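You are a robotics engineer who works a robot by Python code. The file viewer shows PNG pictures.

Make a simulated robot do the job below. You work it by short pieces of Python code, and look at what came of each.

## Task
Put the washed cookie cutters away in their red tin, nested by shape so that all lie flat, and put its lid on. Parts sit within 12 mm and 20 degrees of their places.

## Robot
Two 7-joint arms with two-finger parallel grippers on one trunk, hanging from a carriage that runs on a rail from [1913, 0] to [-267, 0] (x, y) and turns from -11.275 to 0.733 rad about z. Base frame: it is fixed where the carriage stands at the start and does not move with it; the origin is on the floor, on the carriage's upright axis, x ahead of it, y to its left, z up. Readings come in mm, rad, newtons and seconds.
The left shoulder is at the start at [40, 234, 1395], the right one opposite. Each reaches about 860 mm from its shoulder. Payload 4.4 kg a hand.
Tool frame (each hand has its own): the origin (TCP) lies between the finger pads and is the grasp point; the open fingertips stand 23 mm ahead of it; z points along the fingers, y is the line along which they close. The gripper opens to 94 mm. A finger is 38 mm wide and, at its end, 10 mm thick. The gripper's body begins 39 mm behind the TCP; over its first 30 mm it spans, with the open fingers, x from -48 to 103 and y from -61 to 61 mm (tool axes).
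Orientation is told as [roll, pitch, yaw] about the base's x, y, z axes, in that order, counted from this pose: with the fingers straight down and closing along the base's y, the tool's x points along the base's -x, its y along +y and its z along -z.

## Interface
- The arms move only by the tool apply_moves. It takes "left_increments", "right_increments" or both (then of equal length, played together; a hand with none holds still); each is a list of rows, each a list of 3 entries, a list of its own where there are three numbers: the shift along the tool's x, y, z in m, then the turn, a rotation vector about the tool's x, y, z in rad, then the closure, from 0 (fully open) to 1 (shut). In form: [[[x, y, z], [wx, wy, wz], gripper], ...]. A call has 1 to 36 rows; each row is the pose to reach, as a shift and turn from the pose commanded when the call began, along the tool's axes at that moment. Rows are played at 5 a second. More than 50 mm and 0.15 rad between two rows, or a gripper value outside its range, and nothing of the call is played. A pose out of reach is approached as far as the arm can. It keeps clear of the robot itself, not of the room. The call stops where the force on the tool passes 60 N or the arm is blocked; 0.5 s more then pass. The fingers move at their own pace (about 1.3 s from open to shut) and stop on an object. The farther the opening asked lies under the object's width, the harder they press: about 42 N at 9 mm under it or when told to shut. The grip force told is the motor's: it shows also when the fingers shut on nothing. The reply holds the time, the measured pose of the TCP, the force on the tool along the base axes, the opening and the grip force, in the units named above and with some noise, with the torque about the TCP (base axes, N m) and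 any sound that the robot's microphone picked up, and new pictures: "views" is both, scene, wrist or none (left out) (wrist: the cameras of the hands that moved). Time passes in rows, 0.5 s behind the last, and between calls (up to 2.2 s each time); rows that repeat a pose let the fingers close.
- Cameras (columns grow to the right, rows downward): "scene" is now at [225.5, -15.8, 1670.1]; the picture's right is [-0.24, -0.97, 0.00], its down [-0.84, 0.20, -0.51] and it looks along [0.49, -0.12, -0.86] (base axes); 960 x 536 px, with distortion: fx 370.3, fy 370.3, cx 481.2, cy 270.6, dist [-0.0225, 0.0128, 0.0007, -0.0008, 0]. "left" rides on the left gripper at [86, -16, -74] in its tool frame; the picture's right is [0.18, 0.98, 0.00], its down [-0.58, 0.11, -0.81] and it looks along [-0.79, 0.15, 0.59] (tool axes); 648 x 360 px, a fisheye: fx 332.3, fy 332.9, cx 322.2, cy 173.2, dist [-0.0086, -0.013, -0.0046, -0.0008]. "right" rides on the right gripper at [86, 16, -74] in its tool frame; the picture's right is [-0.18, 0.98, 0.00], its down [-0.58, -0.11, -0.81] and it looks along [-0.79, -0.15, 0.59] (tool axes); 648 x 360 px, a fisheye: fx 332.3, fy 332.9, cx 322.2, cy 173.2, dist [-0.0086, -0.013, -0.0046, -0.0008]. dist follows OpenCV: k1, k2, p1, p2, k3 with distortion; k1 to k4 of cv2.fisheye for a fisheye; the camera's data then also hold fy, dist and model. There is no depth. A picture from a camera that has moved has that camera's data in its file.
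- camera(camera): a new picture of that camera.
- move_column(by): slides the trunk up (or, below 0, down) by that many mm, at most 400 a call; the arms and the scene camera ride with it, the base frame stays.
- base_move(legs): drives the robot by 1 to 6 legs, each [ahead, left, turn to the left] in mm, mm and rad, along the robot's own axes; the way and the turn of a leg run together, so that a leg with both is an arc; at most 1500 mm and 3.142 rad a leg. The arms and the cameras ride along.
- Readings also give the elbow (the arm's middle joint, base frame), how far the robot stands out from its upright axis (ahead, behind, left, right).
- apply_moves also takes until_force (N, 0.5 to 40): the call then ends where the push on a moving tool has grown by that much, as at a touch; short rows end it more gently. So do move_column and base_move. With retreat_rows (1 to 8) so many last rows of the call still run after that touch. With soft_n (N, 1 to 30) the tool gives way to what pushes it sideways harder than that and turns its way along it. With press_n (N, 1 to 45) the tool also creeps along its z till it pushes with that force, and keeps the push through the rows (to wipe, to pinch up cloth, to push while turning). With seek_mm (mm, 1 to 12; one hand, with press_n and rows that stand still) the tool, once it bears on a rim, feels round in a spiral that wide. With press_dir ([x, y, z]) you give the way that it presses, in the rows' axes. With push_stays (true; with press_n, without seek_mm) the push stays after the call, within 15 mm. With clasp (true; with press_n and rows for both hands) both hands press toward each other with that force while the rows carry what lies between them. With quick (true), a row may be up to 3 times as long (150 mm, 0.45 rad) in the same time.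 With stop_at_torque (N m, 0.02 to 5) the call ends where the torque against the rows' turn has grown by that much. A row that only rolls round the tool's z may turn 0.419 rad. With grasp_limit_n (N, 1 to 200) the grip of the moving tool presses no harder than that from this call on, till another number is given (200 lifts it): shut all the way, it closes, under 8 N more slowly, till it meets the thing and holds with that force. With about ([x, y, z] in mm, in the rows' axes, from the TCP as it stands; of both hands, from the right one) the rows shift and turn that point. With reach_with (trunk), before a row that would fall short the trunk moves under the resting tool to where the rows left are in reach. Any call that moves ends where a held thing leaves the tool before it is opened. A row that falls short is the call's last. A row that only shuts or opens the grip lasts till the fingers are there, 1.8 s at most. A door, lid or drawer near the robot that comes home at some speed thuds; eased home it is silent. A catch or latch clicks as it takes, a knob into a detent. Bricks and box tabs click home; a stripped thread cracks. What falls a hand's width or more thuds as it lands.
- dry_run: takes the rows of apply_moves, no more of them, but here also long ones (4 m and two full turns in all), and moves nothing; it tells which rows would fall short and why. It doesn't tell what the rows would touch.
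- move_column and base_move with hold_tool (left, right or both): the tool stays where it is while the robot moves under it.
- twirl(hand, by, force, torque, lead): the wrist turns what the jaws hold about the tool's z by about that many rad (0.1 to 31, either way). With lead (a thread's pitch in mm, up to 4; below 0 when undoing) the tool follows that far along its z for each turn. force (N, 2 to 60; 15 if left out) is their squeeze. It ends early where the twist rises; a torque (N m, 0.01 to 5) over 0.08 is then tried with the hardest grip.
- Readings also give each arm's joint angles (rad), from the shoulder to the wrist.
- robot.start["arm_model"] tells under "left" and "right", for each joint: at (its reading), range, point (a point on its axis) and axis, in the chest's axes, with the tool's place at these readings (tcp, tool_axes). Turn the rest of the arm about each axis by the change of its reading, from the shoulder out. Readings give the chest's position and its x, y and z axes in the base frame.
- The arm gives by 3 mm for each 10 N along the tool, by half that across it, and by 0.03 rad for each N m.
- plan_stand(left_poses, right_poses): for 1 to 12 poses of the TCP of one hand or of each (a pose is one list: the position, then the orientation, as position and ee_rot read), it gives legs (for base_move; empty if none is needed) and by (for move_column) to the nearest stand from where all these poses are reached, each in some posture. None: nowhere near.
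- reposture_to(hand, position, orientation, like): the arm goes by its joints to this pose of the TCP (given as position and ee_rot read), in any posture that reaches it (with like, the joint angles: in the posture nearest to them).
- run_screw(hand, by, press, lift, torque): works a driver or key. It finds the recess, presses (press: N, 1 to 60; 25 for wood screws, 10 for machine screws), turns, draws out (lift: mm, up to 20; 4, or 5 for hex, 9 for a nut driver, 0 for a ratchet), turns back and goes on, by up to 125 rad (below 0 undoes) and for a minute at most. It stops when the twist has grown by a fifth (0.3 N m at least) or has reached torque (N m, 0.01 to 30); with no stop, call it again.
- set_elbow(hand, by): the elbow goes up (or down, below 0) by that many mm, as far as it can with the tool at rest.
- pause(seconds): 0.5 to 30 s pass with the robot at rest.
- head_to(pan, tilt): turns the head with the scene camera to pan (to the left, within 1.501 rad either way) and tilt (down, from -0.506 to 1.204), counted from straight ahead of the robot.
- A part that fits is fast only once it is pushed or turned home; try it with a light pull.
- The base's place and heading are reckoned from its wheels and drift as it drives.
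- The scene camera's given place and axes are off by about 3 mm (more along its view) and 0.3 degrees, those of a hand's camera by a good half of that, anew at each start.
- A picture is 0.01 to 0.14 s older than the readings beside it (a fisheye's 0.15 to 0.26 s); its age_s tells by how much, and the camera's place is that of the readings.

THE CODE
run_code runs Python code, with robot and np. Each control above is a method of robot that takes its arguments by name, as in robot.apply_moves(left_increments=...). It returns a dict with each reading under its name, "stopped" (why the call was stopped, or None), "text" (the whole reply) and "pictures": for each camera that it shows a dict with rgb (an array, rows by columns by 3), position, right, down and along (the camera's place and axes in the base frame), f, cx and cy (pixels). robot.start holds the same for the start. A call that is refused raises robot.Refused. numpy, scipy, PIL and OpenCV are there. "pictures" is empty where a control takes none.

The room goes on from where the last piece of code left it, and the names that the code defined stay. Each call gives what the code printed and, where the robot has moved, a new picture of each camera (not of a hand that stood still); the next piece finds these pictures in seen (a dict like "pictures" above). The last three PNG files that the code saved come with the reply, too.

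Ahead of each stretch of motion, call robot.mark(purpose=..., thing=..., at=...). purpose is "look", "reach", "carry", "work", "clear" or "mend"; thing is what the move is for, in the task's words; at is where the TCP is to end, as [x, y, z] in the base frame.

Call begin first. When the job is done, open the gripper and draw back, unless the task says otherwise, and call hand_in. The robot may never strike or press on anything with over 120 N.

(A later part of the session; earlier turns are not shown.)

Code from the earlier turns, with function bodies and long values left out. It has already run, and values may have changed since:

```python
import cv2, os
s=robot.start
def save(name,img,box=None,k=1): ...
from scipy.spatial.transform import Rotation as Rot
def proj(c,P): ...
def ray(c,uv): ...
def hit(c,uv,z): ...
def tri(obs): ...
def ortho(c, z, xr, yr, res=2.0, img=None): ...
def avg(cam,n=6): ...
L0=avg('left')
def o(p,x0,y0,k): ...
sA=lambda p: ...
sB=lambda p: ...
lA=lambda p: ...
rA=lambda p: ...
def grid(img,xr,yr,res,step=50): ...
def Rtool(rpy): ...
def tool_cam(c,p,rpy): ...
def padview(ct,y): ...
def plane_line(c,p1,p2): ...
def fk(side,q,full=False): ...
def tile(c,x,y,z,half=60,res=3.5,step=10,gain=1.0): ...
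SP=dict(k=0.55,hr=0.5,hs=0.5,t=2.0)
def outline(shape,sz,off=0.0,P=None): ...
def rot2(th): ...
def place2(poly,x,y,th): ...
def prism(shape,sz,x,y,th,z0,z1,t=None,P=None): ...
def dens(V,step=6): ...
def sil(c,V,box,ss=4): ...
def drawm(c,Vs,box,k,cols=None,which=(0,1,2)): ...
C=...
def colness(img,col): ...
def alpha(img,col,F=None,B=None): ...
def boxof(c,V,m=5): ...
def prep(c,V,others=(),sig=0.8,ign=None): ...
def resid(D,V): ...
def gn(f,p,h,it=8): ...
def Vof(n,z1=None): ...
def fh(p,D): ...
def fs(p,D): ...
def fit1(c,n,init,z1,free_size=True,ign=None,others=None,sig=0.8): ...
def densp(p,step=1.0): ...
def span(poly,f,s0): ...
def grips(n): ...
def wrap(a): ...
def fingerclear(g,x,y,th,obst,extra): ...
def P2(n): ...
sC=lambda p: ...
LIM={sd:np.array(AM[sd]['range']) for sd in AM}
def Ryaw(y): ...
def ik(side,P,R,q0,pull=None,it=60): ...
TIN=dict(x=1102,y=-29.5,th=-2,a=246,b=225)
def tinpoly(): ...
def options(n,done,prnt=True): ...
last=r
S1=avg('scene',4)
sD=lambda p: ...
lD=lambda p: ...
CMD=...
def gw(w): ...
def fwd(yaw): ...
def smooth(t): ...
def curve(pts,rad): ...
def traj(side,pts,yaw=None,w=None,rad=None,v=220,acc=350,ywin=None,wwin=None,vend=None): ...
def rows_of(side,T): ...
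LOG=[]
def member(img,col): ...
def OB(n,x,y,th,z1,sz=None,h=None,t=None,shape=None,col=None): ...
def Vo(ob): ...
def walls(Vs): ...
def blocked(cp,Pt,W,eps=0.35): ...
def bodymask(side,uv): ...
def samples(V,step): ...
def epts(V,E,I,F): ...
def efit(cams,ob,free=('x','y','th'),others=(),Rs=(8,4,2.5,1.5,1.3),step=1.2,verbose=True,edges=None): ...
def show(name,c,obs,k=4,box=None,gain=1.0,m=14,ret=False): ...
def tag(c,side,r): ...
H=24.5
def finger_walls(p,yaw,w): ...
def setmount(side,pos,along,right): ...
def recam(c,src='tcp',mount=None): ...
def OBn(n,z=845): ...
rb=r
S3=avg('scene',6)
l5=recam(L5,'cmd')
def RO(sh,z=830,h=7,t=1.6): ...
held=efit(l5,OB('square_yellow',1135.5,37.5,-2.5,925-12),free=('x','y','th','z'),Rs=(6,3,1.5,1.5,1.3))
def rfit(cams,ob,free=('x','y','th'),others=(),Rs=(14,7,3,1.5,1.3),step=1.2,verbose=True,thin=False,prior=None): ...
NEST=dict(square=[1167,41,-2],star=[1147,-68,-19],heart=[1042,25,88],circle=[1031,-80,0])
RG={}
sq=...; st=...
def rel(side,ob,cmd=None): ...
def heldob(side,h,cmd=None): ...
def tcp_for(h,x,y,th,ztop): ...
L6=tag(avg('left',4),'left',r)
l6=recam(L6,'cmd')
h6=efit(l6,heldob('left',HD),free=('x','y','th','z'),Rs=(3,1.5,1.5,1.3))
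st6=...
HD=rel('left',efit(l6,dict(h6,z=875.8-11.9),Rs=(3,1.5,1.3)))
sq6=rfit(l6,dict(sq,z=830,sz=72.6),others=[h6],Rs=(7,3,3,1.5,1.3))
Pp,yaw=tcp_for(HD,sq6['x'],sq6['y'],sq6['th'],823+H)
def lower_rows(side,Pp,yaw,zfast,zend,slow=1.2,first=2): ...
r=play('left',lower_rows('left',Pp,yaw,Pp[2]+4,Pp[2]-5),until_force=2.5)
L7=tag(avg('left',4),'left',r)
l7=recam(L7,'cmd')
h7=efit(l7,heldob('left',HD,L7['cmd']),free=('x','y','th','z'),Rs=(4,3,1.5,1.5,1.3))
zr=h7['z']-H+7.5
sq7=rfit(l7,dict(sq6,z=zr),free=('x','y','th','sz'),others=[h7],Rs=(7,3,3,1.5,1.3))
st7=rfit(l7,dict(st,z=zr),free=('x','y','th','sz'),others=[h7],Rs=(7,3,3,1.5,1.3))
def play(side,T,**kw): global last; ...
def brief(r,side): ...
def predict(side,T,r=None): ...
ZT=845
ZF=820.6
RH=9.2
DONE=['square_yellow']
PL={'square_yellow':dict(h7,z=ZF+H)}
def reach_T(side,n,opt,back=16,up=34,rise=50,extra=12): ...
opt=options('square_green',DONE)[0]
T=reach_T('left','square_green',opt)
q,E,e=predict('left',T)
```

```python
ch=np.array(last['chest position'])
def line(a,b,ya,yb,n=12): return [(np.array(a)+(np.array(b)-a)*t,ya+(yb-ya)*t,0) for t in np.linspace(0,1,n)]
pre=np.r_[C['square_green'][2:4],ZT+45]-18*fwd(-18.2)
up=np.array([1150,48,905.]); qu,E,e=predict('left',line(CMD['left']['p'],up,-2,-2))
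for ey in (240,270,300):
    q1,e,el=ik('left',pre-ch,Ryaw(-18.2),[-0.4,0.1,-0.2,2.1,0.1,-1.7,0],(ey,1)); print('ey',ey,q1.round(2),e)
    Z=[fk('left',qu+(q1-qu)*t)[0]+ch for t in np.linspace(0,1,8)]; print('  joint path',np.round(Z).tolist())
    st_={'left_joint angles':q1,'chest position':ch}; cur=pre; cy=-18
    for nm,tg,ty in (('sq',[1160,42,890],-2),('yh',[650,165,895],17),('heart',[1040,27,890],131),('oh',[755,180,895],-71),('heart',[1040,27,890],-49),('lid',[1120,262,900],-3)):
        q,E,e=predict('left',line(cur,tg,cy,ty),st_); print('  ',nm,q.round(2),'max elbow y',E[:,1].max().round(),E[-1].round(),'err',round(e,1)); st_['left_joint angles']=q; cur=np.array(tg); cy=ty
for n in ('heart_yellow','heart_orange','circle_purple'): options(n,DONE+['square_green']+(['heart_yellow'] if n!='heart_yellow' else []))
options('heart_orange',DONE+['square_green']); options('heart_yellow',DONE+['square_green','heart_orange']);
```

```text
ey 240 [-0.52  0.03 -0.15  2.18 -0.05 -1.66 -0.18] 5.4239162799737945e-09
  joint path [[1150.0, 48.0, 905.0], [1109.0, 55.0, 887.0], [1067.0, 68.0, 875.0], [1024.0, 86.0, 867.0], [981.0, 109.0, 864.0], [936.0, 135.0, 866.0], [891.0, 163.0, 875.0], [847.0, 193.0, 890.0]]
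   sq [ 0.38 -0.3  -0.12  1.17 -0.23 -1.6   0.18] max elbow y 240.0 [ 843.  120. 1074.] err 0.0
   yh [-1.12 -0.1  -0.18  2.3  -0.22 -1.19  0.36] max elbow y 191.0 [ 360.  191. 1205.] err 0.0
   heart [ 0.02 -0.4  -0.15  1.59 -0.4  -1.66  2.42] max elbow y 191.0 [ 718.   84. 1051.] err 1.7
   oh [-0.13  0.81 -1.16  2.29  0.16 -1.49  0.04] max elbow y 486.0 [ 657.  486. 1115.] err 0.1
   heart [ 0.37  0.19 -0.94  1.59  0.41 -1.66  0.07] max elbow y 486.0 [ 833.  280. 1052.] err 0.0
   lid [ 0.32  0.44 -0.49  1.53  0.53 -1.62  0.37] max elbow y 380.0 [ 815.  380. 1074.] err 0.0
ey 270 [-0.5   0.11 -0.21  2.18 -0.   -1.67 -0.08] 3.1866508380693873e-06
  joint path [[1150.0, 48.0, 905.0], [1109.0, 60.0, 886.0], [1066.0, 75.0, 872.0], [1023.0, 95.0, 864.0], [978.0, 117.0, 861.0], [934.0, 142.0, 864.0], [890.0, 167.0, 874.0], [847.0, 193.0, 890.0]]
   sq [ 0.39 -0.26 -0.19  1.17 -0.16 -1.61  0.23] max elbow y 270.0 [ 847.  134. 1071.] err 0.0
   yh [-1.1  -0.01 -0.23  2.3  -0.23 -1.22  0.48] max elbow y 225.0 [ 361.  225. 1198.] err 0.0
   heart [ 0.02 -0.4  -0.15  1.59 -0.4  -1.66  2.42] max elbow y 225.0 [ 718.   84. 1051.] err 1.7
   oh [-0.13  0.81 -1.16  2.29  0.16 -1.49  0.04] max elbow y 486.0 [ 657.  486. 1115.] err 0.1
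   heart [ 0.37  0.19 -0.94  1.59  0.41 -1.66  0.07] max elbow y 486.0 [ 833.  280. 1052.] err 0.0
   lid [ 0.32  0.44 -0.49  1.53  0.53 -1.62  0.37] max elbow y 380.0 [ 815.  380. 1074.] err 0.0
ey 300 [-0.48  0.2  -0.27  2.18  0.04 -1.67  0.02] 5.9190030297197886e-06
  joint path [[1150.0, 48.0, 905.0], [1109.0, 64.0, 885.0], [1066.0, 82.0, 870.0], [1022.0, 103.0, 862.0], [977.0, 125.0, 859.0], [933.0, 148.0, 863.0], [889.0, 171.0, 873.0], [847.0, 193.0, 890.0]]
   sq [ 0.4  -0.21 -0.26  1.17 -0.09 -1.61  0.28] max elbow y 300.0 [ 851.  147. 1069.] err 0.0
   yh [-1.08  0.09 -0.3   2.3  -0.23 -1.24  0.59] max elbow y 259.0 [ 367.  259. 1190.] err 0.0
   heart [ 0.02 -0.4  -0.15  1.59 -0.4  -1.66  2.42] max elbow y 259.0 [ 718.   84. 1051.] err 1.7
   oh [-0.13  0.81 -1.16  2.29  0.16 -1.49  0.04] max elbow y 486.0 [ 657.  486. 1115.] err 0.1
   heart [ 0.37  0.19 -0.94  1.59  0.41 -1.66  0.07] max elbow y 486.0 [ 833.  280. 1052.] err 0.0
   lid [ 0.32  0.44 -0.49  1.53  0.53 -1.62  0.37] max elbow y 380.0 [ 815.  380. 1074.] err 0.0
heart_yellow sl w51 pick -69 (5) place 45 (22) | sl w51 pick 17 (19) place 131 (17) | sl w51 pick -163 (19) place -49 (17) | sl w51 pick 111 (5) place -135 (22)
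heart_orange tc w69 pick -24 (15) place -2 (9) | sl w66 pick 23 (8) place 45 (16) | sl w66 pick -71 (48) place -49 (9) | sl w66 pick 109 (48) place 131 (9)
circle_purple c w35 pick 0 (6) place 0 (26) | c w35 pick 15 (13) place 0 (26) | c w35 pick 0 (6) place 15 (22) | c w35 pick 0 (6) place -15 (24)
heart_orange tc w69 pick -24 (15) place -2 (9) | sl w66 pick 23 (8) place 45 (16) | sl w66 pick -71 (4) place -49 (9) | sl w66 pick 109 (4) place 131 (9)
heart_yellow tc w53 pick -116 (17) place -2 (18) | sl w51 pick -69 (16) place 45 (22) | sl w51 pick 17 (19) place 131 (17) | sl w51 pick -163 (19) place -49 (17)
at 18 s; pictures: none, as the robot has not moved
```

```python
ORDER=['square_yellow','square_green','square_orange','square_red','circle_purple','circle_blue','circle_green','circle_yellow','circle_orange','circle_red',
 'heart_green','heart_yellow','heart_orange','heart_red','star_blue','star_green','star_yellow','star_orange','star_red']
OPT={}
for i,n in enumerate(ORDER):
    if i: OPT[n]=options(n,ORDER[:i])
poses=[[*C[n][2:4],858,0,0,float(np.radians(OPT[n][0][3]))] for n in ORDER[1:]]
f=lambda L:[[float(x) for x in p] for p in L]
print(robot.plan_stand(right_poses=f(poses[:9]+[[1164,42,858,0,0,0],[1164,42,858,0,0,1.55],[1164,42,915,0,0,0]]))['text'])
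print(robot.plan_stand(right_poses=f(poses[9:]))['text'])
st_=dict(last); cur=CMD['right']['p']; cy=0
for n in ORDER[1:]:
    o_=OPT[n][0]
    for nm,tg,ty in ((n,[*C[n][2:4],905],o_[3]),('  place',[*NEST[C[n][0]][:2],905],o_[4])):
        q,E,e=predict('right',line(cur,tg,cy,ty),st_); print(nm,q.round(2),E[-1].round(),'err',round(e,1)); st_['right_joint angles']=q; cur=np.array(tg); cy=ty
```

```text
square_green s w35 pick -18 (38) place -2 (12) | s w35 pick 72 (44) place -2 (12) | s w35 pick 72 (44) place 88 (26) | s w35 pick -18 (38) place -92 (22)
square_orange s w53 pick -35 (8) place -2 (3) | s w53 pick 55 (32) place -2 (3) | s w53 pick 55 (32) place 88 (18) | s w53 pick -35 (8) place -92 (18)
square_red s w62 pick 57 (36) place 88 (14) | s w62 pick -33 (16) place -92 (14) | s w62 pick -33 (16) place 88 (14) | s w62 pick -123 (32) place -92 (14)
circle_purple c w35 pick 0 (22) place 0 (26) | c w35 pick 15 (17) place 0 (26) | c w35 pick -15 (30) place 0 (26) | c w35 pick 0 (22) place 15 (22)
circle_blue c w44 pick 0 (20) place 0 (22) | c w44 pick 15 (18) place 0 (22) | c w44 pick -15 (13) place 0 (22) | c w44 pick 0 (20) place 15 (17)
circle_green c w53 pick 0 (6) place 0 (17) | c w53 pick -15 (5) place 0 (17) | c w53 pick 0 (6) place 15 (13) | c w53 pick 0 (6) place -15 (16)
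circle_yellow c w62 pick 0 (8) place 0 (13) | c w62 pick 15 (7) place 0 (13) | c w62 pick -15 (6) place 0 (13) | c w62 pick 0 (8) place 15 (9)
circle_orange c w71 pick 0 (50) place 0 (8) | c w71 pick 15 (46) place 0 (8) | c w71 pick -15 (49) place 0 (8) | c w71 pick 0 (50) place 15 (4)
circle_red c w80 pick -15 (4) place 0 (4) | c w80 pick 30 (5) place 0 (4) | c w80 pick -15 (4) place -30 (4) | c w80 pick 45 (11) place 0 (4)
heart_green tc w37 pick 88 (13) place -2 (27) | sl w35 pick 41 (9) place -49 (24) | sl w35 pick 136 (16) place 45 (27) | sl w35 pick -44 (16) place -135 (27)
heart_yellow sl w51 pick -69 (5) place 45 (22) | sl w51 pick 17 (19) place 131 (17) | sl w51 pick -163 (19) place -49 (17) | sl w51 pick 111 (5) place -135 (22)
heart_orange tc w69 pick -24 (101) place -2 (9) | sl w66 pick 23 (93) place 45 (16) | sl w66 pick -71 (129) place -49 (9) | sl w66 pick 109 (129) place 131 (9)
heart_red sl w81 pick 54 (61) place 45 (11) | sl w81 pick -40 (34) place -49 (2) | sl w81 pick -126 (61) place -135 (11) | tc w84 pick 7 (32) place -2 (-1)
star_blue tn w43 pick -9 (9) place -2 (36) | nn w28 pick -27 (21) place -20 (31) | tn w43 pick 27 (9) place 34 (36) | tn w43 pick -45 (9) place -38 (35)
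star_green tn w59 pick -37 (101) place -2 (27) | tn w59 pick 35 (102) place -2 (27) | tn w59 pick -1 (123) place 34 (30) | nn w38 pick 17 (138) place -20 (29)
star_yellow tn w72 pick 16 (16) place -2 (19) | nn w49 pick -2 (6) place -20 (26) | tn w72 pick -20 (36) place -38 (23) | tn w72 pick -56 (7) place -2 (19)
star_orange tn w86 pick -35 (8) place -2 (10) | tn w86 pick 1 (28) place 34 (17) | tn w86 pick 37 (44) place -2 (10) | nn w59 pick 19 (17) place -20 (25)
star_red nn w69 pick -5 (622) place -20 (22) | nn w69 pick -5 (622) place 52 (9) | nb w69 pick 31 (643) place 16 (15) | nn w69 pick 67 (608) place 52 (9)
legs: [[-69.5, -0.9, 0.0], [0.0, 0.0, 1.047]]
by: 0.0
legs: []
by: 0.0
square_green [ 0.46 -0.17 -1.52  1.46 -2.69  1.65 -1.27] [ 845. -139. 1068.] err 0.0
  place [ 0.84  0.   -1.3   1.   -2.31  1.38 -2.13] [ 967. -205. 1151.] err 0.0
square_orange [ 0.21 -0.18 -2.29  1.78 -2.86  1.77 -0.16] [ 737. -145. 1032.] err 2.5
  place [ 1.1   0.01 -1.81  1.   -1.87  1.13 -1.98] [1011. -206. 1215.] err 0.0
square_red [ 0.32 -0.4  -2.32  1.57 -2.63  1.64 -1.73] [ 767.  -66. 1068.] err 15.2
  place [ 1.25 -0.06 -2.14  1.   -1.57  0.94 -3.  ] [1029. -186. 1259.] err 155.0
circle_purple [ 0.42 -0.4  -2.17  1.51 -2.56  1.6  -0.89] [ 801.  -64. 1080.] err 155.0
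  place [ 1.05  0.44 -1.89  1.74 -2.18  1.17 -1.64] [ 981. -368. 1210.] err 7.0
circle_blue [ 0.41  0.04 -2.34  2.07 -2.86  1.74 -0.72] [ 813. -225. 1041.] err 2.4
  place [ 1.15  0.41 -2.03  1.74 -2.12  1.08 -1.57] [1001. -356. 1236.] err 0.2
circle_green [ 0.89  0.52 -2.22  2.24 -2.68  1.35 -1.06] [ 932. -397. 1165.] err 0.0
  place [ 1.16  0.4  -2.04  1.74 -2.12  1.07 -1.56] [1002. -355. 1239.] err 0.0
circle_yellow [ 0.81 -0.04 -2.12  1.92 -2.45  1.47 -0.92] [ 942. -194. 1125.] err 0.0
  place [ 1.17  0.4  -2.05  1.74 -2.12  1.06 -1.56] [1003. -354. 1240.] err 0.0
circle_orange [ 0.98  0.01 -2.04  1.77 -2.27  1.3  -1.14] [ 986. -211. 1174.] err 0.0
  place [ 1.17  0.4  -2.05  1.74 -2.11  1.06 -1.56] [1004. -354. 1241.] err 0.0
circle_red [ 0.54 -0.12 -2.2   1.92 -2.65  1.66 -0.54] [ 854. -165. 1067.] err 0.0
  place [ 1.18  0.39 -2.07  1.74 -2.11  1.04 -1.55] [1006. -351. 1245.] err 0.0
heart_green [ 0.57  0.06 -2.57  2.2  -2.86  1.68 -2.01] [ 861. -239. 1063.] err 16.6
  place [ 0.9   0.2  -1.67  1.53 -2.23  1.34 -1.67] [ 972. -279. 1159.] err 16.2
heart_yellow [ 0.24 -0.17 -1.82  1.65 -2.86  1.75 -0.06] [ 760. -139. 1038.] err 0.2
  place [ 1.1   0.16 -1.94  1.53 -2.06  1.15 -2.36] [1010. -264. 1213.] err 0.0
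heart_orange [ 0.57 -0.17 -1.9   1.65 -2.55  1.6  -0.74] [ 870. -140. 1082.] err 0.0
  place [ 0.97  0.19 -1.76  1.53 -2.17  1.28 -1.62] [ 987. -276. 1178.] err 0.0
heart_red [ 0.32 -0.16 -2.57  1.96 -2.83  1.75 -1.4 ] [ 774. -156. 1037.] err 1.0
  place [ 1.16  0.13 -2.02  1.53 -2.01  1.09 -2.33] [1019. -256. 1230.] err 0.1
star_blue [ 0.48  0.12 -2.2   2.1  -2.82  1.71 -0.7 ] [ 839. -255. 1053.] err 0.0
  place [ 1.12  0.3  -1.85  1.32 -1.93  1.09 -1.93] [1009. -316. 1227.] err 0.0
star_green [ 0.34  0.05 -2.57  2.12 -2.86  1.77  0.27] [ 781. -234. 1031.] err 96.9
  place [ 1.46  0.07 -2.5   1.32 -1.43  0.64 -1.87] [1051. -242. 1326.] err 97.0
star_yellow [ 1.33  0.03 -2.56  2.08 -2.42  0.93 -0.94] [1040. -229. 1280.] err 0.1
  place [ 1.45  0.08 -2.48  1.32 -1.44  0.65 -1.87] [1051. -246. 1323.] err 0.2
star_orange [ 1.09  0.   -2.46  2.14 -2.51  1.24  0.01] [1002. -215. 1198.] err 0.1
  place [ 1.46  0.07 -2.5   1.32 -1.43  0.64 -1.87] [1051. -243. 1326.] err 0.2
star_red [ 0.83  0.07 -2.57  2.25 -2.77  1.49 -0.4 ] [ 942. -244. 1122.] err 2.2
  place [ 1.38  0.16 -2.32  1.32 -1.59  0.77 -1.54] [1044. -271. 1301.] err 0.2
at 18 s; pictures: scene
```

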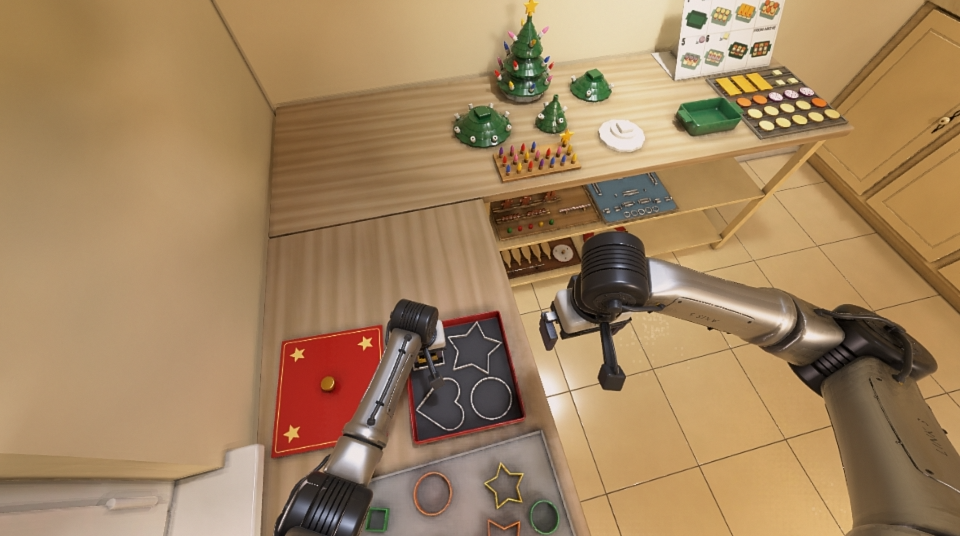

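```python
for n,p in zip(ORDER[1:],poses):
    if C[n][3]>50 or C[n][2]<520:
        print(n,'R',robot.plan_stand(right_poses=f([p]))['text'].replace('\n',' '),'| L',robot.plan_stand(left_poses=f([p]))['text'].replace('\n',' '))
for y in (0,1.55,-1.6): print(y,robot.plan_stand(right_poses=f([[1164,42,858,0,0,y],[1164,42,900,0,0,y]]))['text'].replace('\n',' '))
save('a.png',S1['rgb'],(0,130,300,536),3)
def wallview(c,y): 
    xs=np.arange(200,1100,1.); zs=np.arange(1500,800,-1.); Z,X=np.meshgrid(zs,xs,indexing='ij'); uv=proj(c,np.stack([X,np.full_like(X,y),Z],-1)).astype(np.float32)
    return cv2.remap(c['rgb'],uv[...,0],uv[...,1],cv2.INTER_LINEAR)
save('b.png',L0['rgb'],(400,0,648,360),3.3)
```

```text
square_green R legs: [[0.0, 0.0, 0.524]] by: 0.0 | L legs: [] by: 0.0
square_orange R legs: [] by: 0.0 | L legs: [] by: 0.0
square_red R legs: [[0.0, 0.0, -0.262]] by: 0.0 | L legs: [] by: 0.0
circle_purple R legs: [[-69.5, -0.9, 0.0], [0.0, 0.0, 0.524]] by: 0.0 | L legs: [] by: 0.0
circle_yellow R legs: [] by: 0.0 | L legs: [] by: 0.0
circle_orange R legs: [] by: 0.0 | L legs: [] by: 0.0
circle_red R legs: [] by: 0.0 | L legs: [] by: 0.0
heart_yellow R legs: [] by: 0.0 | L legs: [] by: 0.0
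heart_orange R legs: [] by: 0.0 | L legs: [] by: 0.0
heart_red R legs: [] by: 0.0 | L legs: [] by: 0.0
star_green R legs: [] by: 0.0 | L legs: [] by: 0.0
0 legs: [] by: -300.0
1.55 legs: [] by: -300.0
-1.6 legs: [] by: -300.0
at 18 s; pictures: scene, a.png, b.png
```

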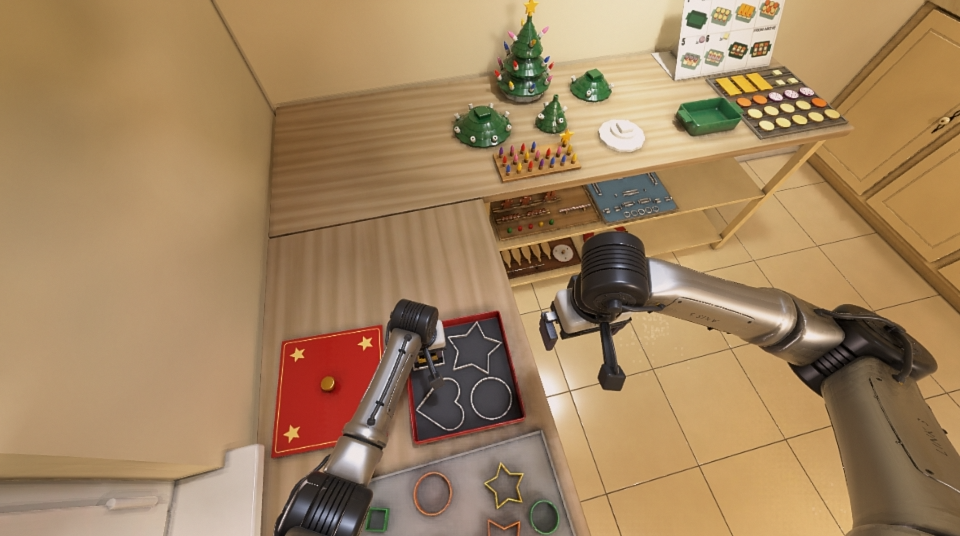

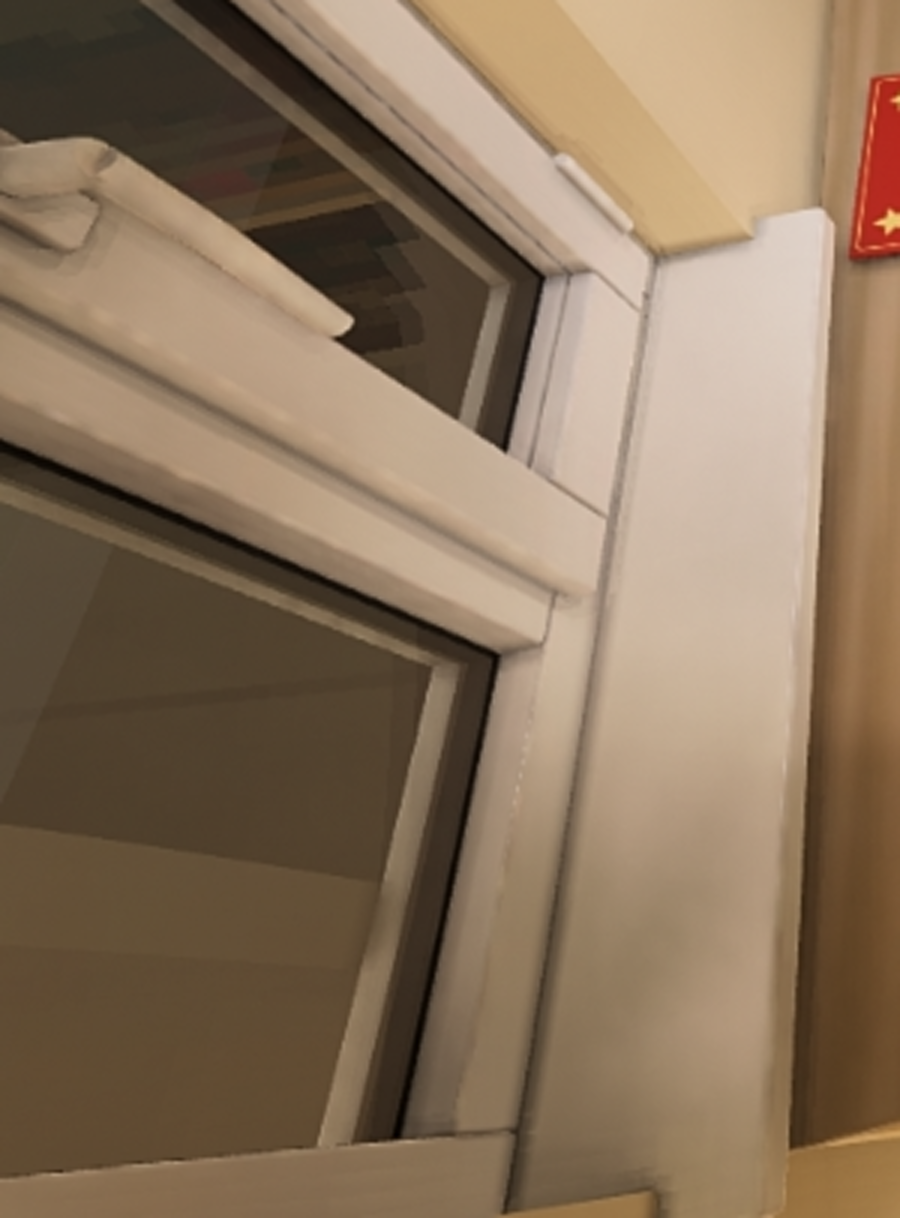

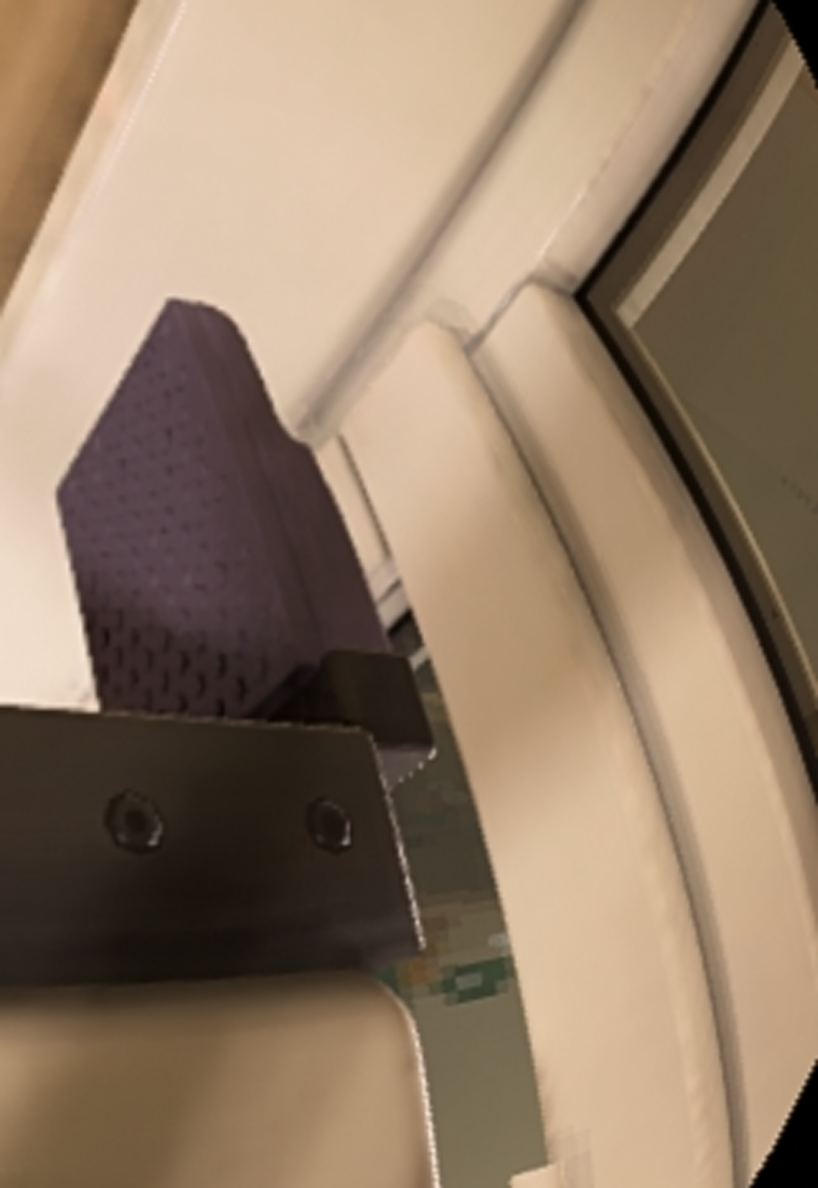

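```python
s1=lambda p:(S1,o(p,0,130,3)); l0=lambda p:(L0,o(p,400,0,3.3))
print('glass',tri([s1((497,655)),l0((577,296))])); print('mullion',tri([s1((580,597)),l0((432,320))])); print('sash',tri([s1((543,641)),l0((531,280))]))
print('sill',tri([s1((824,209)),(S3,np.array([260,445.]))]))
for y in (470,490,510):
    for p in ((352,325),(110,150)):
        v=ray(*s1(p)); print('handle if y',y,(S1['position']+v*(y-S1['position'][1])/v[1]).round())
def ik(side,P,R,q0,pull=None,it=60,mar=0.0):
    q=np.array(q0,float); lo,hi=LIM[side].T; lo=lo+mar; hi=hi-mar
    for _ in range(it):
        p,Rr,pts,ax=fk(side,q,True)
        e=np.r_[(P-p)/300,Rot.from_matrix(R@Rr.T).as_rotvec()]
        J=np.vstack([np.cross(ax,p-pts).T/300,ax.T])
        if pull is not None:
            y,w=pull; Je=np.zeros(7); Je[:3]=np.cross(ax[:3],pts[3]-pts[:3])[:,1]/300
            J=np.vstack([J,w*Je]); e=np.r_[e,w*(y-pts[3,1])/300]
        fr=np.ones(7)
        for k in range(3):
            Jf=J*fr; d=Jf.T@np.linalg.solve(Jf@Jf.T+1e-4*np.eye(len(e)),e)
            bad=((q<=lo+1e-6)&(d<0))|((q>=hi-1e-6)&(d>0))
            if not bad.any(): break
            fr[bad]=0
        d*=min(1,0.3/max(np.abs(d).max(),1e-9)); q=np.clip(q+d,lo,hi)
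        if np.abs(d).max()<1e-4: break
    p,Rr,pts,ax=fk(side,q,True)
    return q,np.linalg.norm(P-p)+300*np.linalg.norm(Rot.from_matrix(R@Rr.T).as_rotvec()),pts[3]
def sim(side,seq,q=None,cur=None,cy=None,chest=None):
    st_={side+'_joint angles':last[side+'_joint angles'] if q is None else q,'chest position':last['chest position'] if chest is None else chest}
    cur=CMD[side]['p'] if cur is None else cur; cy=CMD[side]['yaw'] if cy is None else cy
    for nm,tg,ty in seq:
        q,E,e=predict(side,line(cur,tg,cy,ty,25),st_); j=E[:,1].argmax(); print(f'{nm:15s}',q.round(2),'elbow max y at',E[j].round(),'end',E[-1].round(),'err',round(e,1)); st_[side+'_joint angles']=q; cur=np.array(tg,float); cy=ty
def seqof(names,pick={}):
    S_=[]
    for n in names:
        o_=OPT[n][pick.get(n,0)]; S_+=[(n,[*C[n][2:4],900],o_[3]),('  place',[*NEST[C[n][0]][:2],900],o_[4])]
    return S_
sim('left',seqof(['square_green','square_orange','square_red','heart_yellow','heart_orange','circle_purple'],dict(square_orange=3,square_red=1))+[('lid',[1120,262,900],-3)])
```

```text
glass (array([615.59422419, 554.72030326, 939.88497963]), [array([0.5, 1.5]), array([-0.4,  2.7])])
mullion (array([661.49560655, 524.17724454, 915.24503165]), [array([0.1, 1.4]), array([-0.8,  2.3])])
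sash (array([613.87600664, 519.47706864, 947.99942898]), [array([0.6, 1.7]), array([-0.5,  3.3])])
sill (array([1042.30589506,  383.58537826,  881.53575825]), [array([0.3, 0. ]), array([-0.5,  0.1])])
handle if y 470 [ 698.  470. 1190.]
handle if y 470 [ 704.  470. 1314.]
handle if y 490 [ 718.  490. 1171.]
handle if y 490 [ 724.  490. 1299.]
handle if y 510 [ 737.  510. 1151.]
handle if y 510 [ 744.  510. 1284.]
square_green    [-0.28  0.5  -0.57  2.18  0.25 -1.66  0.41] elbow max y at [ 616.  401. 1063.] end [ 616.  401. 1063.] err 0.0
  place         [ 0.48 -0.04 -0.55  1.19  0.21 -1.63  0.49] elbow max y at [ 616.  401. 1063.] end [ 878.  202. 1075.] err 0.0
square_orange   [-0.72  0.55 -1.3   2.11 -0.56 -1.43  0.77] elbow max y at [ 468.  404. 1135.] end [ 468.  404. 1135.] err 0.0
  place         [ 0.65  0.13 -0.97  1.19  0.59 -1.52 -0.82] elbow max y at [ 468.  404. 1135.] end [ 923.  259. 1106.] err 0.0
square_red      [-0.82  0.75 -1.1   2.22 -0.47 -1.28  0.76] elbow max y at [ 477.  469. 1182.] end [ 477.  469. 1182.] err 0.0
  place         [ 0.65  0.13 -0.97  1.19  0.6  -1.51 -0.82] elbow max y at [ 477.  469. 1182.] end [ 923.  260. 1107.] err 0.0
heart_yellow    [-0.41  0.79 -1.15  2.33 -0.09 -1.46  0.08] elbow max y at [ 582.  482. 1128.] end [ 582.  482. 1128.] err 0.0
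  place         [ 0.09 -0.16 -0.42  1.62 -0.12 -1.76  1.2 ] elbow max y at [ 582.  482. 1128.] end [ 742.  161. 1030.] err 0.0
heart_orange    [-0.47  0.59 -0.76  2.3   0.05 -1.57  0.5 ] elbow max y at [ 556.  424. 1094.] end [ 556.  424. 1094.] err 0.0
  place         [ 0.19  0.01 -0.63  1.62  0.12 -1.76  0.6 ] elbow max y at [ 556.  424. 1094.] end [ 776.  219. 1030.] err 0.0
circle_purple   [-0.98  0.68 -0.65  2.32 -0.24 -1.22  0.96] elbow max y at [ 444.  454. 1202.] end [ 444.  454. 1202.] err 0.0
  place         [ 0.2  -0.23 -0.67  1.43 -0.05 -1.72  0.69] elbow max y at [ 444.  454. 1202.] end [ 776.  132. 1045.] err 0.0
lid             [ 0.25  0.3  -0.28  1.53  0.35 -1.69  0.21] elbow max y at [ 802.  336. 1052.] end [ 802.  336. 1052.] err 0.0
at 18 s; pictures: none, as the robot has not moved
```

```python
def simq(side,seq,q,cur,cy,chest,n=10):
    q=np.array(q); out=[]
    for nm,tg,ty in seq:
        E=[];mg=9;er=0
        for p,y,_ in line(cur,tg,cy,ty,n):
            q,e,el=ik(side,p-chest,Ryaw(y),q,it=8); E.append(el+chest); er=max(er,e); mg=min(mg,(q-LIM[side][:,0]).min(),(LIM[side][:,1]-q).min())
        E=np.array(E); out.append((nm,q.copy(),E[E[:,1].argmax()],mg,er)); cur=np.array(tg,float); cy=ty
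    return out
for cx in (641.5,600):
  chest=np.array([cx,0.5,1393.4])
  for ey in (130,150,170):
    p0=np.array([1150,48,905.]); q0,e,el=ik('left',p0-chest,Ryaw(-2),last['left_joint angles'],(ey,1))
    print('stand',cx,'start',q0.round(2))
    for nm,q,E,mg,er in simq('left',seqof(['square_green','heart_yellow','heart_orange','circle_purple','square_orange','square_red'],dict(square_orange=3,square_red=1))+[('lid',[1120,262,900],-3)],q0,p0,-2,chest):
        if nm[0]!=' ': print(f'   {nm:14s}',q.round(2),E.round(),round(mg,2),round(er),end=' | ')
        else: print(q[1:3].round(2),round(mg,2))
    print()
```

```text
stand 641.5 start [ 0.35 -0.27 -0.17  1.27 -0.19 -1.67  0.2 ]
   square_green   [-0.46  0.06 -0.19  2.18 -0.03 -1.72 -0.13] [ 544.  252. 1044.] 0.13 0 | [-0.28 -0.16] 0.12
   heart_yellow   [-0.86  0.47 -0.57  2.33 -0.17 -1.39 -0.47] [ 439.  389. 1151.] 0.12 0 | [-0.4  -0.17] 0.0
   heart_orange   [-0.69  0.29 -0.44  2.3  -0.07 -1.57  0.09] [ 473.  328. 1095.] 0.0 0 | [-0.21 -0.37] 0.19
   circle_purple  [-1.15  0.42 -0.38  2.32 -0.2  -1.15  0.61] [ 377.  376. 1224.] 0.01 0 | [-0.36 -0.49] 0.01
   square_orange  [-0.95  0.46 -1.02  2.11 -0.62 -1.28  0.55] [ 407.  376. 1179.] 0.04 0 | [ 0.06 -0.77] 0.2
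   square_red     [-1.08  0.59 -0.76  2.22 -0.48 -1.15  0.49] [ 407.  425. 1222.] 0.07 0 | [ 0.06 -0.78] 0.07
   lid            [ 0.24  0.23 -0.2   1.53  0.27 -1.71  0.14] [ 798.  315. 1045.] 0.29 0 | 
stand 641.5 start [ 0.36 -0.21 -0.26  1.27 -0.09 -1.68  0.27]
   square_green   [-0.43  0.17 -0.27  2.18  0.04 -1.72  0.01] [ 554.  292. 1044.] 0.2 0 | [-0.22 -0.25] 0.18
   heart_yellow   [-0.77  0.57 -0.69  2.33 -0.15 -1.41 -0.32] [ 471.  421. 1144.] 0.18 0 | [-0.4  -0.17] 0.0
   heart_orange   [-0.69  0.29 -0.44  2.3  -0.07 -1.57  0.09] [ 473.  328. 1095.] 0.0 0 | [-0.21 -0.37] 0.19
   circle_purple  [-1.15  0.42 -0.38  2.32 -0.2  -1.15  0.61] [ 377.  376. 1224.] 0.01 0 | [-0.36 -0.49] 0.01
   square_orange  [-0.95  0.46 -1.02  2.11 -0.62 -1.28  0.55] [ 407.  376. 1179.] 0.04 0 | [ 0.06 -0.77] 0.2
   square_red     [-1.08  0.59 -0.76  2.22 -0.48 -1.15  0.49] [ 407.  425. 1222.] 0.07 0 | [ 0.06 -0.78] 0.07
   lid            [ 0.24  0.23 -0.2   1.53  0.27 -1.71  0.14] [ 798.  315. 1045.] 0.29 0 | 
stand 641.5 start [ 0.38 -0.14 -0.36  1.27  0.01 -1.68  0.35]
   square_green   [-0.39  0.29 -0.36  2.18  0.11 -1.71  0.14] [ 570.  330. 1047.] 0.2 0 | [-0.16 -0.35] 0.21
   heart_yellow   [-0.68  0.66 -0.82  2.33 -0.13 -1.43 -0.19] [ 504.  446. 1138.] 0.18 0 | [-0.37 -0.2 ] 0.03
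   heart_orange   [-0.67  0.33 -0.47  2.3  -0.06 -1.57  0.14] [ 481.  341. 1094.] 0.03 0 | [-0.18 -0.4 ] 0.21
   circle_purple  [-1.15  0.41 -0.37  2.32 -0.2  -1.14  0.6 ] [ 375.  372. 1224.] 0.0 0 | [-0.36 -0.48] 0.0
   square_orange  [-0.96  0.45 -1.01  2.11 -0.63 -1.28  0.54] [ 405.  375. 1180.] 0.04 0 | [ 0.05 -0.76] 0.19
   square_red     [-1.09  0.58 -0.75  2.22 -0.48 -1.14  0.47] [ 404.  423. 1223.] 0.06 0 | [ 0.06 -0.77] 0.06
   lid            [ 0.24  0.23 -0.19  1.53  0.26 -1.72  0.13] [ 797.  313. 1045.] 0.29 0 | 
stand 600 start [ 0.48 -0.27 -0.13  1.08 -0.18 -1.6   0.2 ]
   square_green   [-0.34  0.03 -0.16  2.11 -0.03 -1.76 -0.16] [ 543.  240. 1031.] 0.13 0 | [-0.28 -0.11] 0.12
   heart_yellow   [-0.77  0.41 -0.52  2.33 -0.1  -1.47 -0.55] [ 415.  370. 1125.] 0.12 0 | [-0.4  -0.12] 0.0
   heart_orange   [-0.59  0.23 -0.4   2.26 -0.03 -1.64  0.03] [ 461.  310. 1071.] 0.0 0 | [-0.23 -0.32] 0.17
   circle_purple  [-1.09  0.24 -0.25  2.34 -0.12 -1.24  0.37] [ 330.  318. 1198.] 0.06 0 | [-0.4 -0.4] 0.0
   square_orange  [-0.96  0.4  -0.91  2.17 -0.55 -1.31  0.4 ] [ 362.  358. 1173.] 0.0 0 | [-0.02 -0.7 ] 0.2
   square_red     [-1.07  0.51 -0.65  2.27 -0.37 -1.19  0.31] [ 358.  403. 1210.] 0.08 0 | [-0.01 -0.72] 0.08
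   lid            [ 0.35  0.2  -0.19  1.36  0.25 -1.68  0.09] [ 795.  302. 1058.] 0.33 0 | 
stand 600 start [ 0.5  -0.21 -0.25  1.08 -0.06 -1.61  0.28]
   square_green   [-0.32  0.16 -0.26  2.11  0.07 -1.76 -0.  ] [ 554.  287. 1031.] 0.19 0 | [-0.22 -0.23] 0.18
   heart_yellow   [-0.68  0.54 -0.65  2.33 -0.06 -1.49 -0.38] [ 452.  411. 1120.] 0.18 0 | [-0.4  -0.12] 0.0
   heart_orange   [-0.59  0.23 -0.4   2.26 -0.03 -1.64  0.03] [ 461.  310. 1071.] 0.0 0 | [-0.23 -0.32] 0.17
   circle_purple  [-1.09  0.24 -0.25  2.34 -0.12 -1.24  0.37] [ 330.  318. 1198.] 0.06 0 | [-0.4 -0.4] 0.0
   square_orange  [-0.96  0.4  -0.91  2.17 -0.55 -1.31  0.4 ] [ 362.  358. 1173.] 0.0 0 | [-0.02 -0.7 ] 0.2
   square_red     [-1.07  0.51 -0.65  2.27 -0.37 -1.19  0.31] [ 358.  403. 1210.] 0.08 0 | [-0.01 -0.72] 0.08
   lid            [ 0.35  0.2  -0.19  1.36  0.25 -1.68  0.09] [ 795.  302. 1058.] 0.33 0 | 
stand 600 start [ 0.52 -0.14 -0.37  1.08  0.06 -1.61  0.36]
   square_green   [-0.27  0.29 -0.37  2.11  0.16 -1.74  0.15] [ 571.  331. 1037.] 0.21 0 | [-0.16 -0.36] 0.21
   heart_yellow   [-0.56  0.65 -0.8   2.33 -0.03 -1.5  -0.22] [ 492.  443. 1118.] 0.19 0 | [-0.35 -0.18] 0.05
   heart_orange   [-0.55  0.31 -0.46  2.26  0.   -1.64  0.13] [ 476.  337. 1071.] 0.05 0 | [-0.18 -0.39] 0.21
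   circle_purple  [-1.06  0.34 -0.32  2.34 -0.13 -1.25  0.49] [ 344.  351. 1194.] 0.09 0 | [-0.38 -0.43] 0.02
   square_orange  [-0.92  0.42 -0.95  2.17 -0.54 -1.33  0.44] [ 371.  366. 1166.] 0.02 0 | [-0.01 -0.73] 0.22
   square_red     [-1.03  0.55 -0.7   2.27 -0.38 -1.21  0.37] [ 370.  414. 1204.] 0.12 0 | [ 0.   -0.76] 0.12
   lid            [ 0.36  0.22 -0.23  1.36  0.28 -1.67  0.12] [ 797.  310. 1060.] 0.34 0 |
at 18 s; pictures: none, as the robot has not moved
```

```python
def release_T(side,w): c=CMD[side]; return [(c['p'].copy(),c['yaw'],gw(w))]
def repost(side,Pt,yaw,ey,minz=878):
    global last
    ch=np.array(last['chest position']); q0=np.array(last[side+'_joint angles']); qa,_,_=predict(side,line(CMD[side]['p'],Pt,CMD[side]['yaw'],yaw))
    q1,e,el=ik(side,Pt-ch,Ryaw(yaw),qa,(ey,1)); Z=np.array([fk(side,q0+(q1-q0)*t)[0]+ch for t in np.linspace(0,1,15)])
    print('like',q1.round(2),'err',round(e,1),'min z',Z[:,2].min().round()); assert e<1 and Z[:,2].min()>minz
    r=robot.reposture_to(hand=side,position=[float(x) for x in Pt],orientation=[0,0,float(np.radians(wrap(yaw)))],like=q1.tolist()); last=r
    CMD[side].update(p=np.array(Pt,float),yaw=yaw,R=Ryaw(yaw)); brief(r,side); return r
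def grasp_pose(n,opt,depth):
    g=opt[1]; v=C[n]; return np.r_[np.array(v[2:4])+rot2(np.radians(v[4]))@g['tcp'],ZT-depth+23],opt[3]+(0 if v[0]=='circle' else wrap(v[4]+g['f']-opt[3]))
opt=OPT['square_green'][0]; G,yaw=grasp_pose('square_green',opt,8); pre=np.r_[G[:2],886]
robot.mark(purpose='clear',thing='yellow square cutter',at=[1159,42,900])
r=play('left',release_T('left',51))
robot.mark(purpose='reach',thing='green square cutter',at=G.round().tolist())
p0=CMD['left']['p']
r=play('left',traj('left',[np.r_[p0[:2],915],[1000,120,915]],yaw=-10,rad=[(36,50)],ywin=(30,0)))
r=repost('left',pre,yaw,265)
def look(side,r,n=3): return recam(tag(avg(side,n),side,r),'cmd')
c=look('left',r); cpre=c
ob=efit(c,OBn('square_green'),Rs=(14,8,4,2.5,1.5,1.3)); o2=efit(c,ob,free=('x','y','th','sz'),Rs=(2.5,1.5,1.3))
show('a.png',c,[o2],k=5)
```

```text
t=18.7 left p=[1161.0, 40.5, 857.0] rot=[0.0, -0.001, -0.032] F=[-0.4, -0.4, -0.9] w=50.5 gf=0.1 el=[878.4, 195.7, 1075.9] q=[0.48, -0.06, -0.56, 1.06, 0.2, -1.5, 0.49] chz=1393.3
   >> left_mean force: [-0.02, -0.12, 0.07]
   >> right_mean force: [0.12, -0.04, 0.25]
   cmd [1159.5   41.9  857.1] -1.9 rows 1
t=21.4 left p=[1000.7, 119.9, 916.4] rot=[-0.001, -0.007, -0.176] F=[0.6, 0.3, 0.4] w=50.5 gf=0.1 el=[731.3, 305.6, 1030.6] q=[0.06, 0.24, -0.56, 1.9, 0.24, -1.81, 0.46] chz=1393.4
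   cmd [1000.  120.  915.] -10.0 rows 12
like [-0.46  0.1  -0.22  2.14 -0.01 -1.68 -0.08] err 0.0 min z 886.0
t=23.2 left p=[861.3, 189.5, 886.9] rot=[-0.002, -0.005, -0.323] F=[-0.5, 0.3, -0.3] w=50.5 gf=0.1 el=[544.5, 270.7, 1048.6] q=[-0.47, 0.11, -0.21, 2.15, 0.0, -1.66, -0.08] chz=1392.9
square_green {'x': 863.99, 'y': 185.91, 'th': -15.74} rms 0.36 in (86, 204) sd [0.06, 0.07, 0.3]
square_green {'x': 864.29, 'y': 185.94, 'th': -16.82, 'sz': 35.87} rms 0.25 in (144, 204) sd [0.05, 0.04, 0.2, 0.07]
at 23 s; pictures: scene, left, a.png
```

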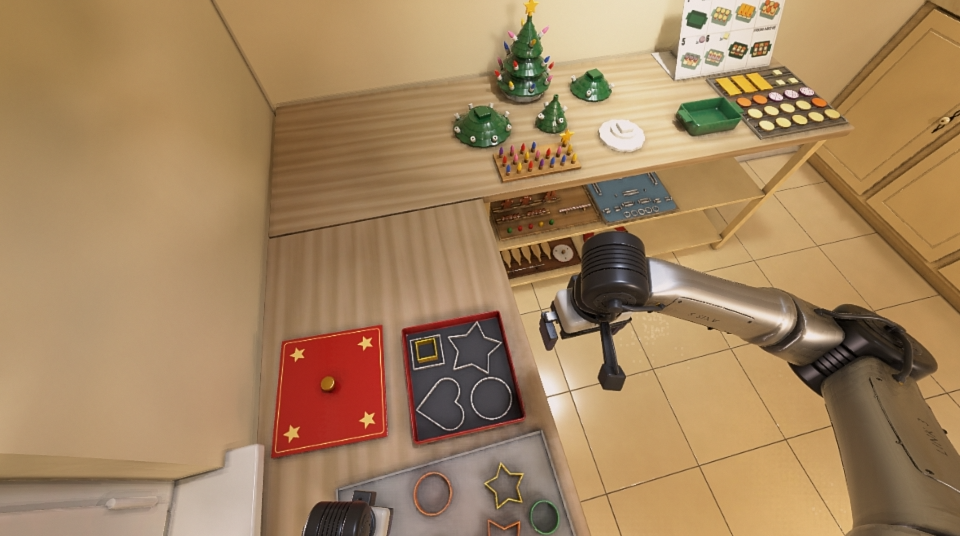

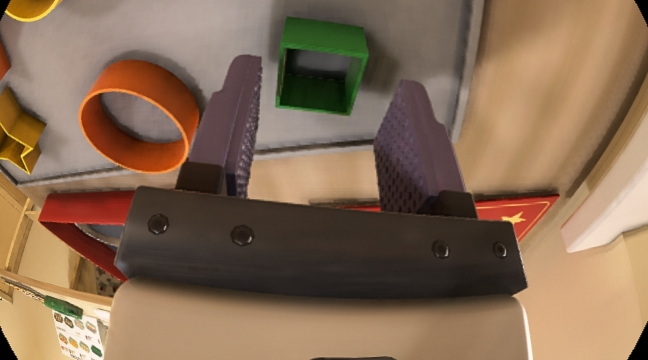

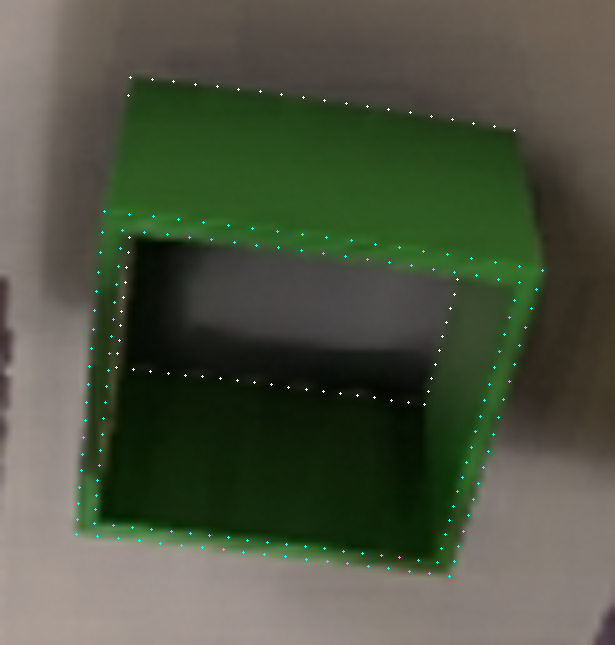

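```python
S4=avg('scene',6)
a_=rfit(S4,dict(RG['square'],x=1168,y=40),free=('x','y','th','sz'),verbose=True); b_=rfit(S4,dict(PL['square_yellow'],x=1168,y=40),free=('x','y','th','sz'))
o3=efit(c,o2,free=('x','y','th','sz','t','h'),Rs=(2.5,1.5,1.3,1.3)); o3=efit(c,dict(o2,sz=35),free=('x','y','th','z'),Rs=(2.5,1.5,1.3,1.3))
oc=efit(c,OBn('circle_orange'),Rs=(14,8,4,2.5,1.5,1.3),free=('x','y','sz'))
def do_grasp(side,n,opt,depth,ob):
    C[n][2:5]=[ob['x'],ob['y'],ob['th']]; G,yaw=grasp_pose(n,opt,depth); p0=CMD[side]['p']
    T=traj(side,[np.r_[G[:2],p0[2]-9],G],yaw=yaw,rad=[(6,6)],v=90,ywin=(0,14))
    r=play(side,T+[(T[-1][0],T[-1][1],1.0)],grasp_limit_n=15); return r
def carry_T(side,Pt,yaw,zt=912):
    p0=CMD[side]['p']; d=Pt-p0; d[2]=0; L=np.linalg.norm(d); mid=Pt-d/L*min(70,L/3); mid[2]=max(zt,Pt[2]+5)
    return traj(side,[np.r_[p0[:2],mid[2]],mid,Pt],yaw=yaw,rad=[(mid[2]-p0[2]-27,45),45],ywin=(32,0))
ob=dict(o2,x=(o2['x']+o3['x'])/2,y=(o2['y']+o3['y'])/2)
r=do_grasp('left','square_green',opt,7.5,ob)
cg=look('left',r); hg=efit(cg,dict(o2,th=CMD['left']['yaw']),free=('x','y','th','sz'),Rs=(6,3,1.5,1.5,1.3)); HD=rel('left',hg)
show('a.png',cg,[hg],k=5)
```

```text
ridge_square {'x': 1168.57, 'y': 39.37, 'th': -2.12, 'sz': 72.1} rms 0.13 in (244, 244) sd [0.14, 0.13, 0.29, 0.2]
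square_yellow {'x': 1169.17, 'y': 39.64, 'th': -3.55, 'sz': 44.31} rms 0.29 in (138, 148) sd [0.22, 0.22, 0.78, 0.31]
square_green {'x': 864.1, 'y': 186.0, 'th': -16.81, 'sz': 36.0, 't': 2.15, 'h': 24.02} rms 0.19 in (166, 212) sd [0.08, 0.04, 0.18, 0.08, 0.09, 0.24]
square_green {'x': 862.57, 'y': 186.24, 'th': -16.76, 'z': 847.41} rms 0.27 in (159, 204) sd [0.15, 0.05, 0.2, 0.21]
circle_orange {'x': 880.8, 'y': 76.22, 'sz': 70.74} rms 0.35 in (150, 291) sd [0.09, 0.08, 0.13]
t=25.9 left p=[862.5, 186.1, 859.8] rot=[0.0, -0.001, -0.291] F=[0.0, 0.2, -0.6] w=34.7 gf=11.5 el=[543.0, 263.6, 1043.7] q=[-0.46, 0.09, -0.21, 2.07, -0.01, -1.59, -0.05] chz=1393.0
   cmd [861.5 186.7 860.5] -16.8 rows 5
square_green {'x': 866.23, 'y': 186.17, 'th': -17.38, 'sz': 36.03} rms 0.25 in (115, 218) sd [0.05, 0.05, 0.21, 0.08]
at 26 s; pictures: scene, left, a.png
```

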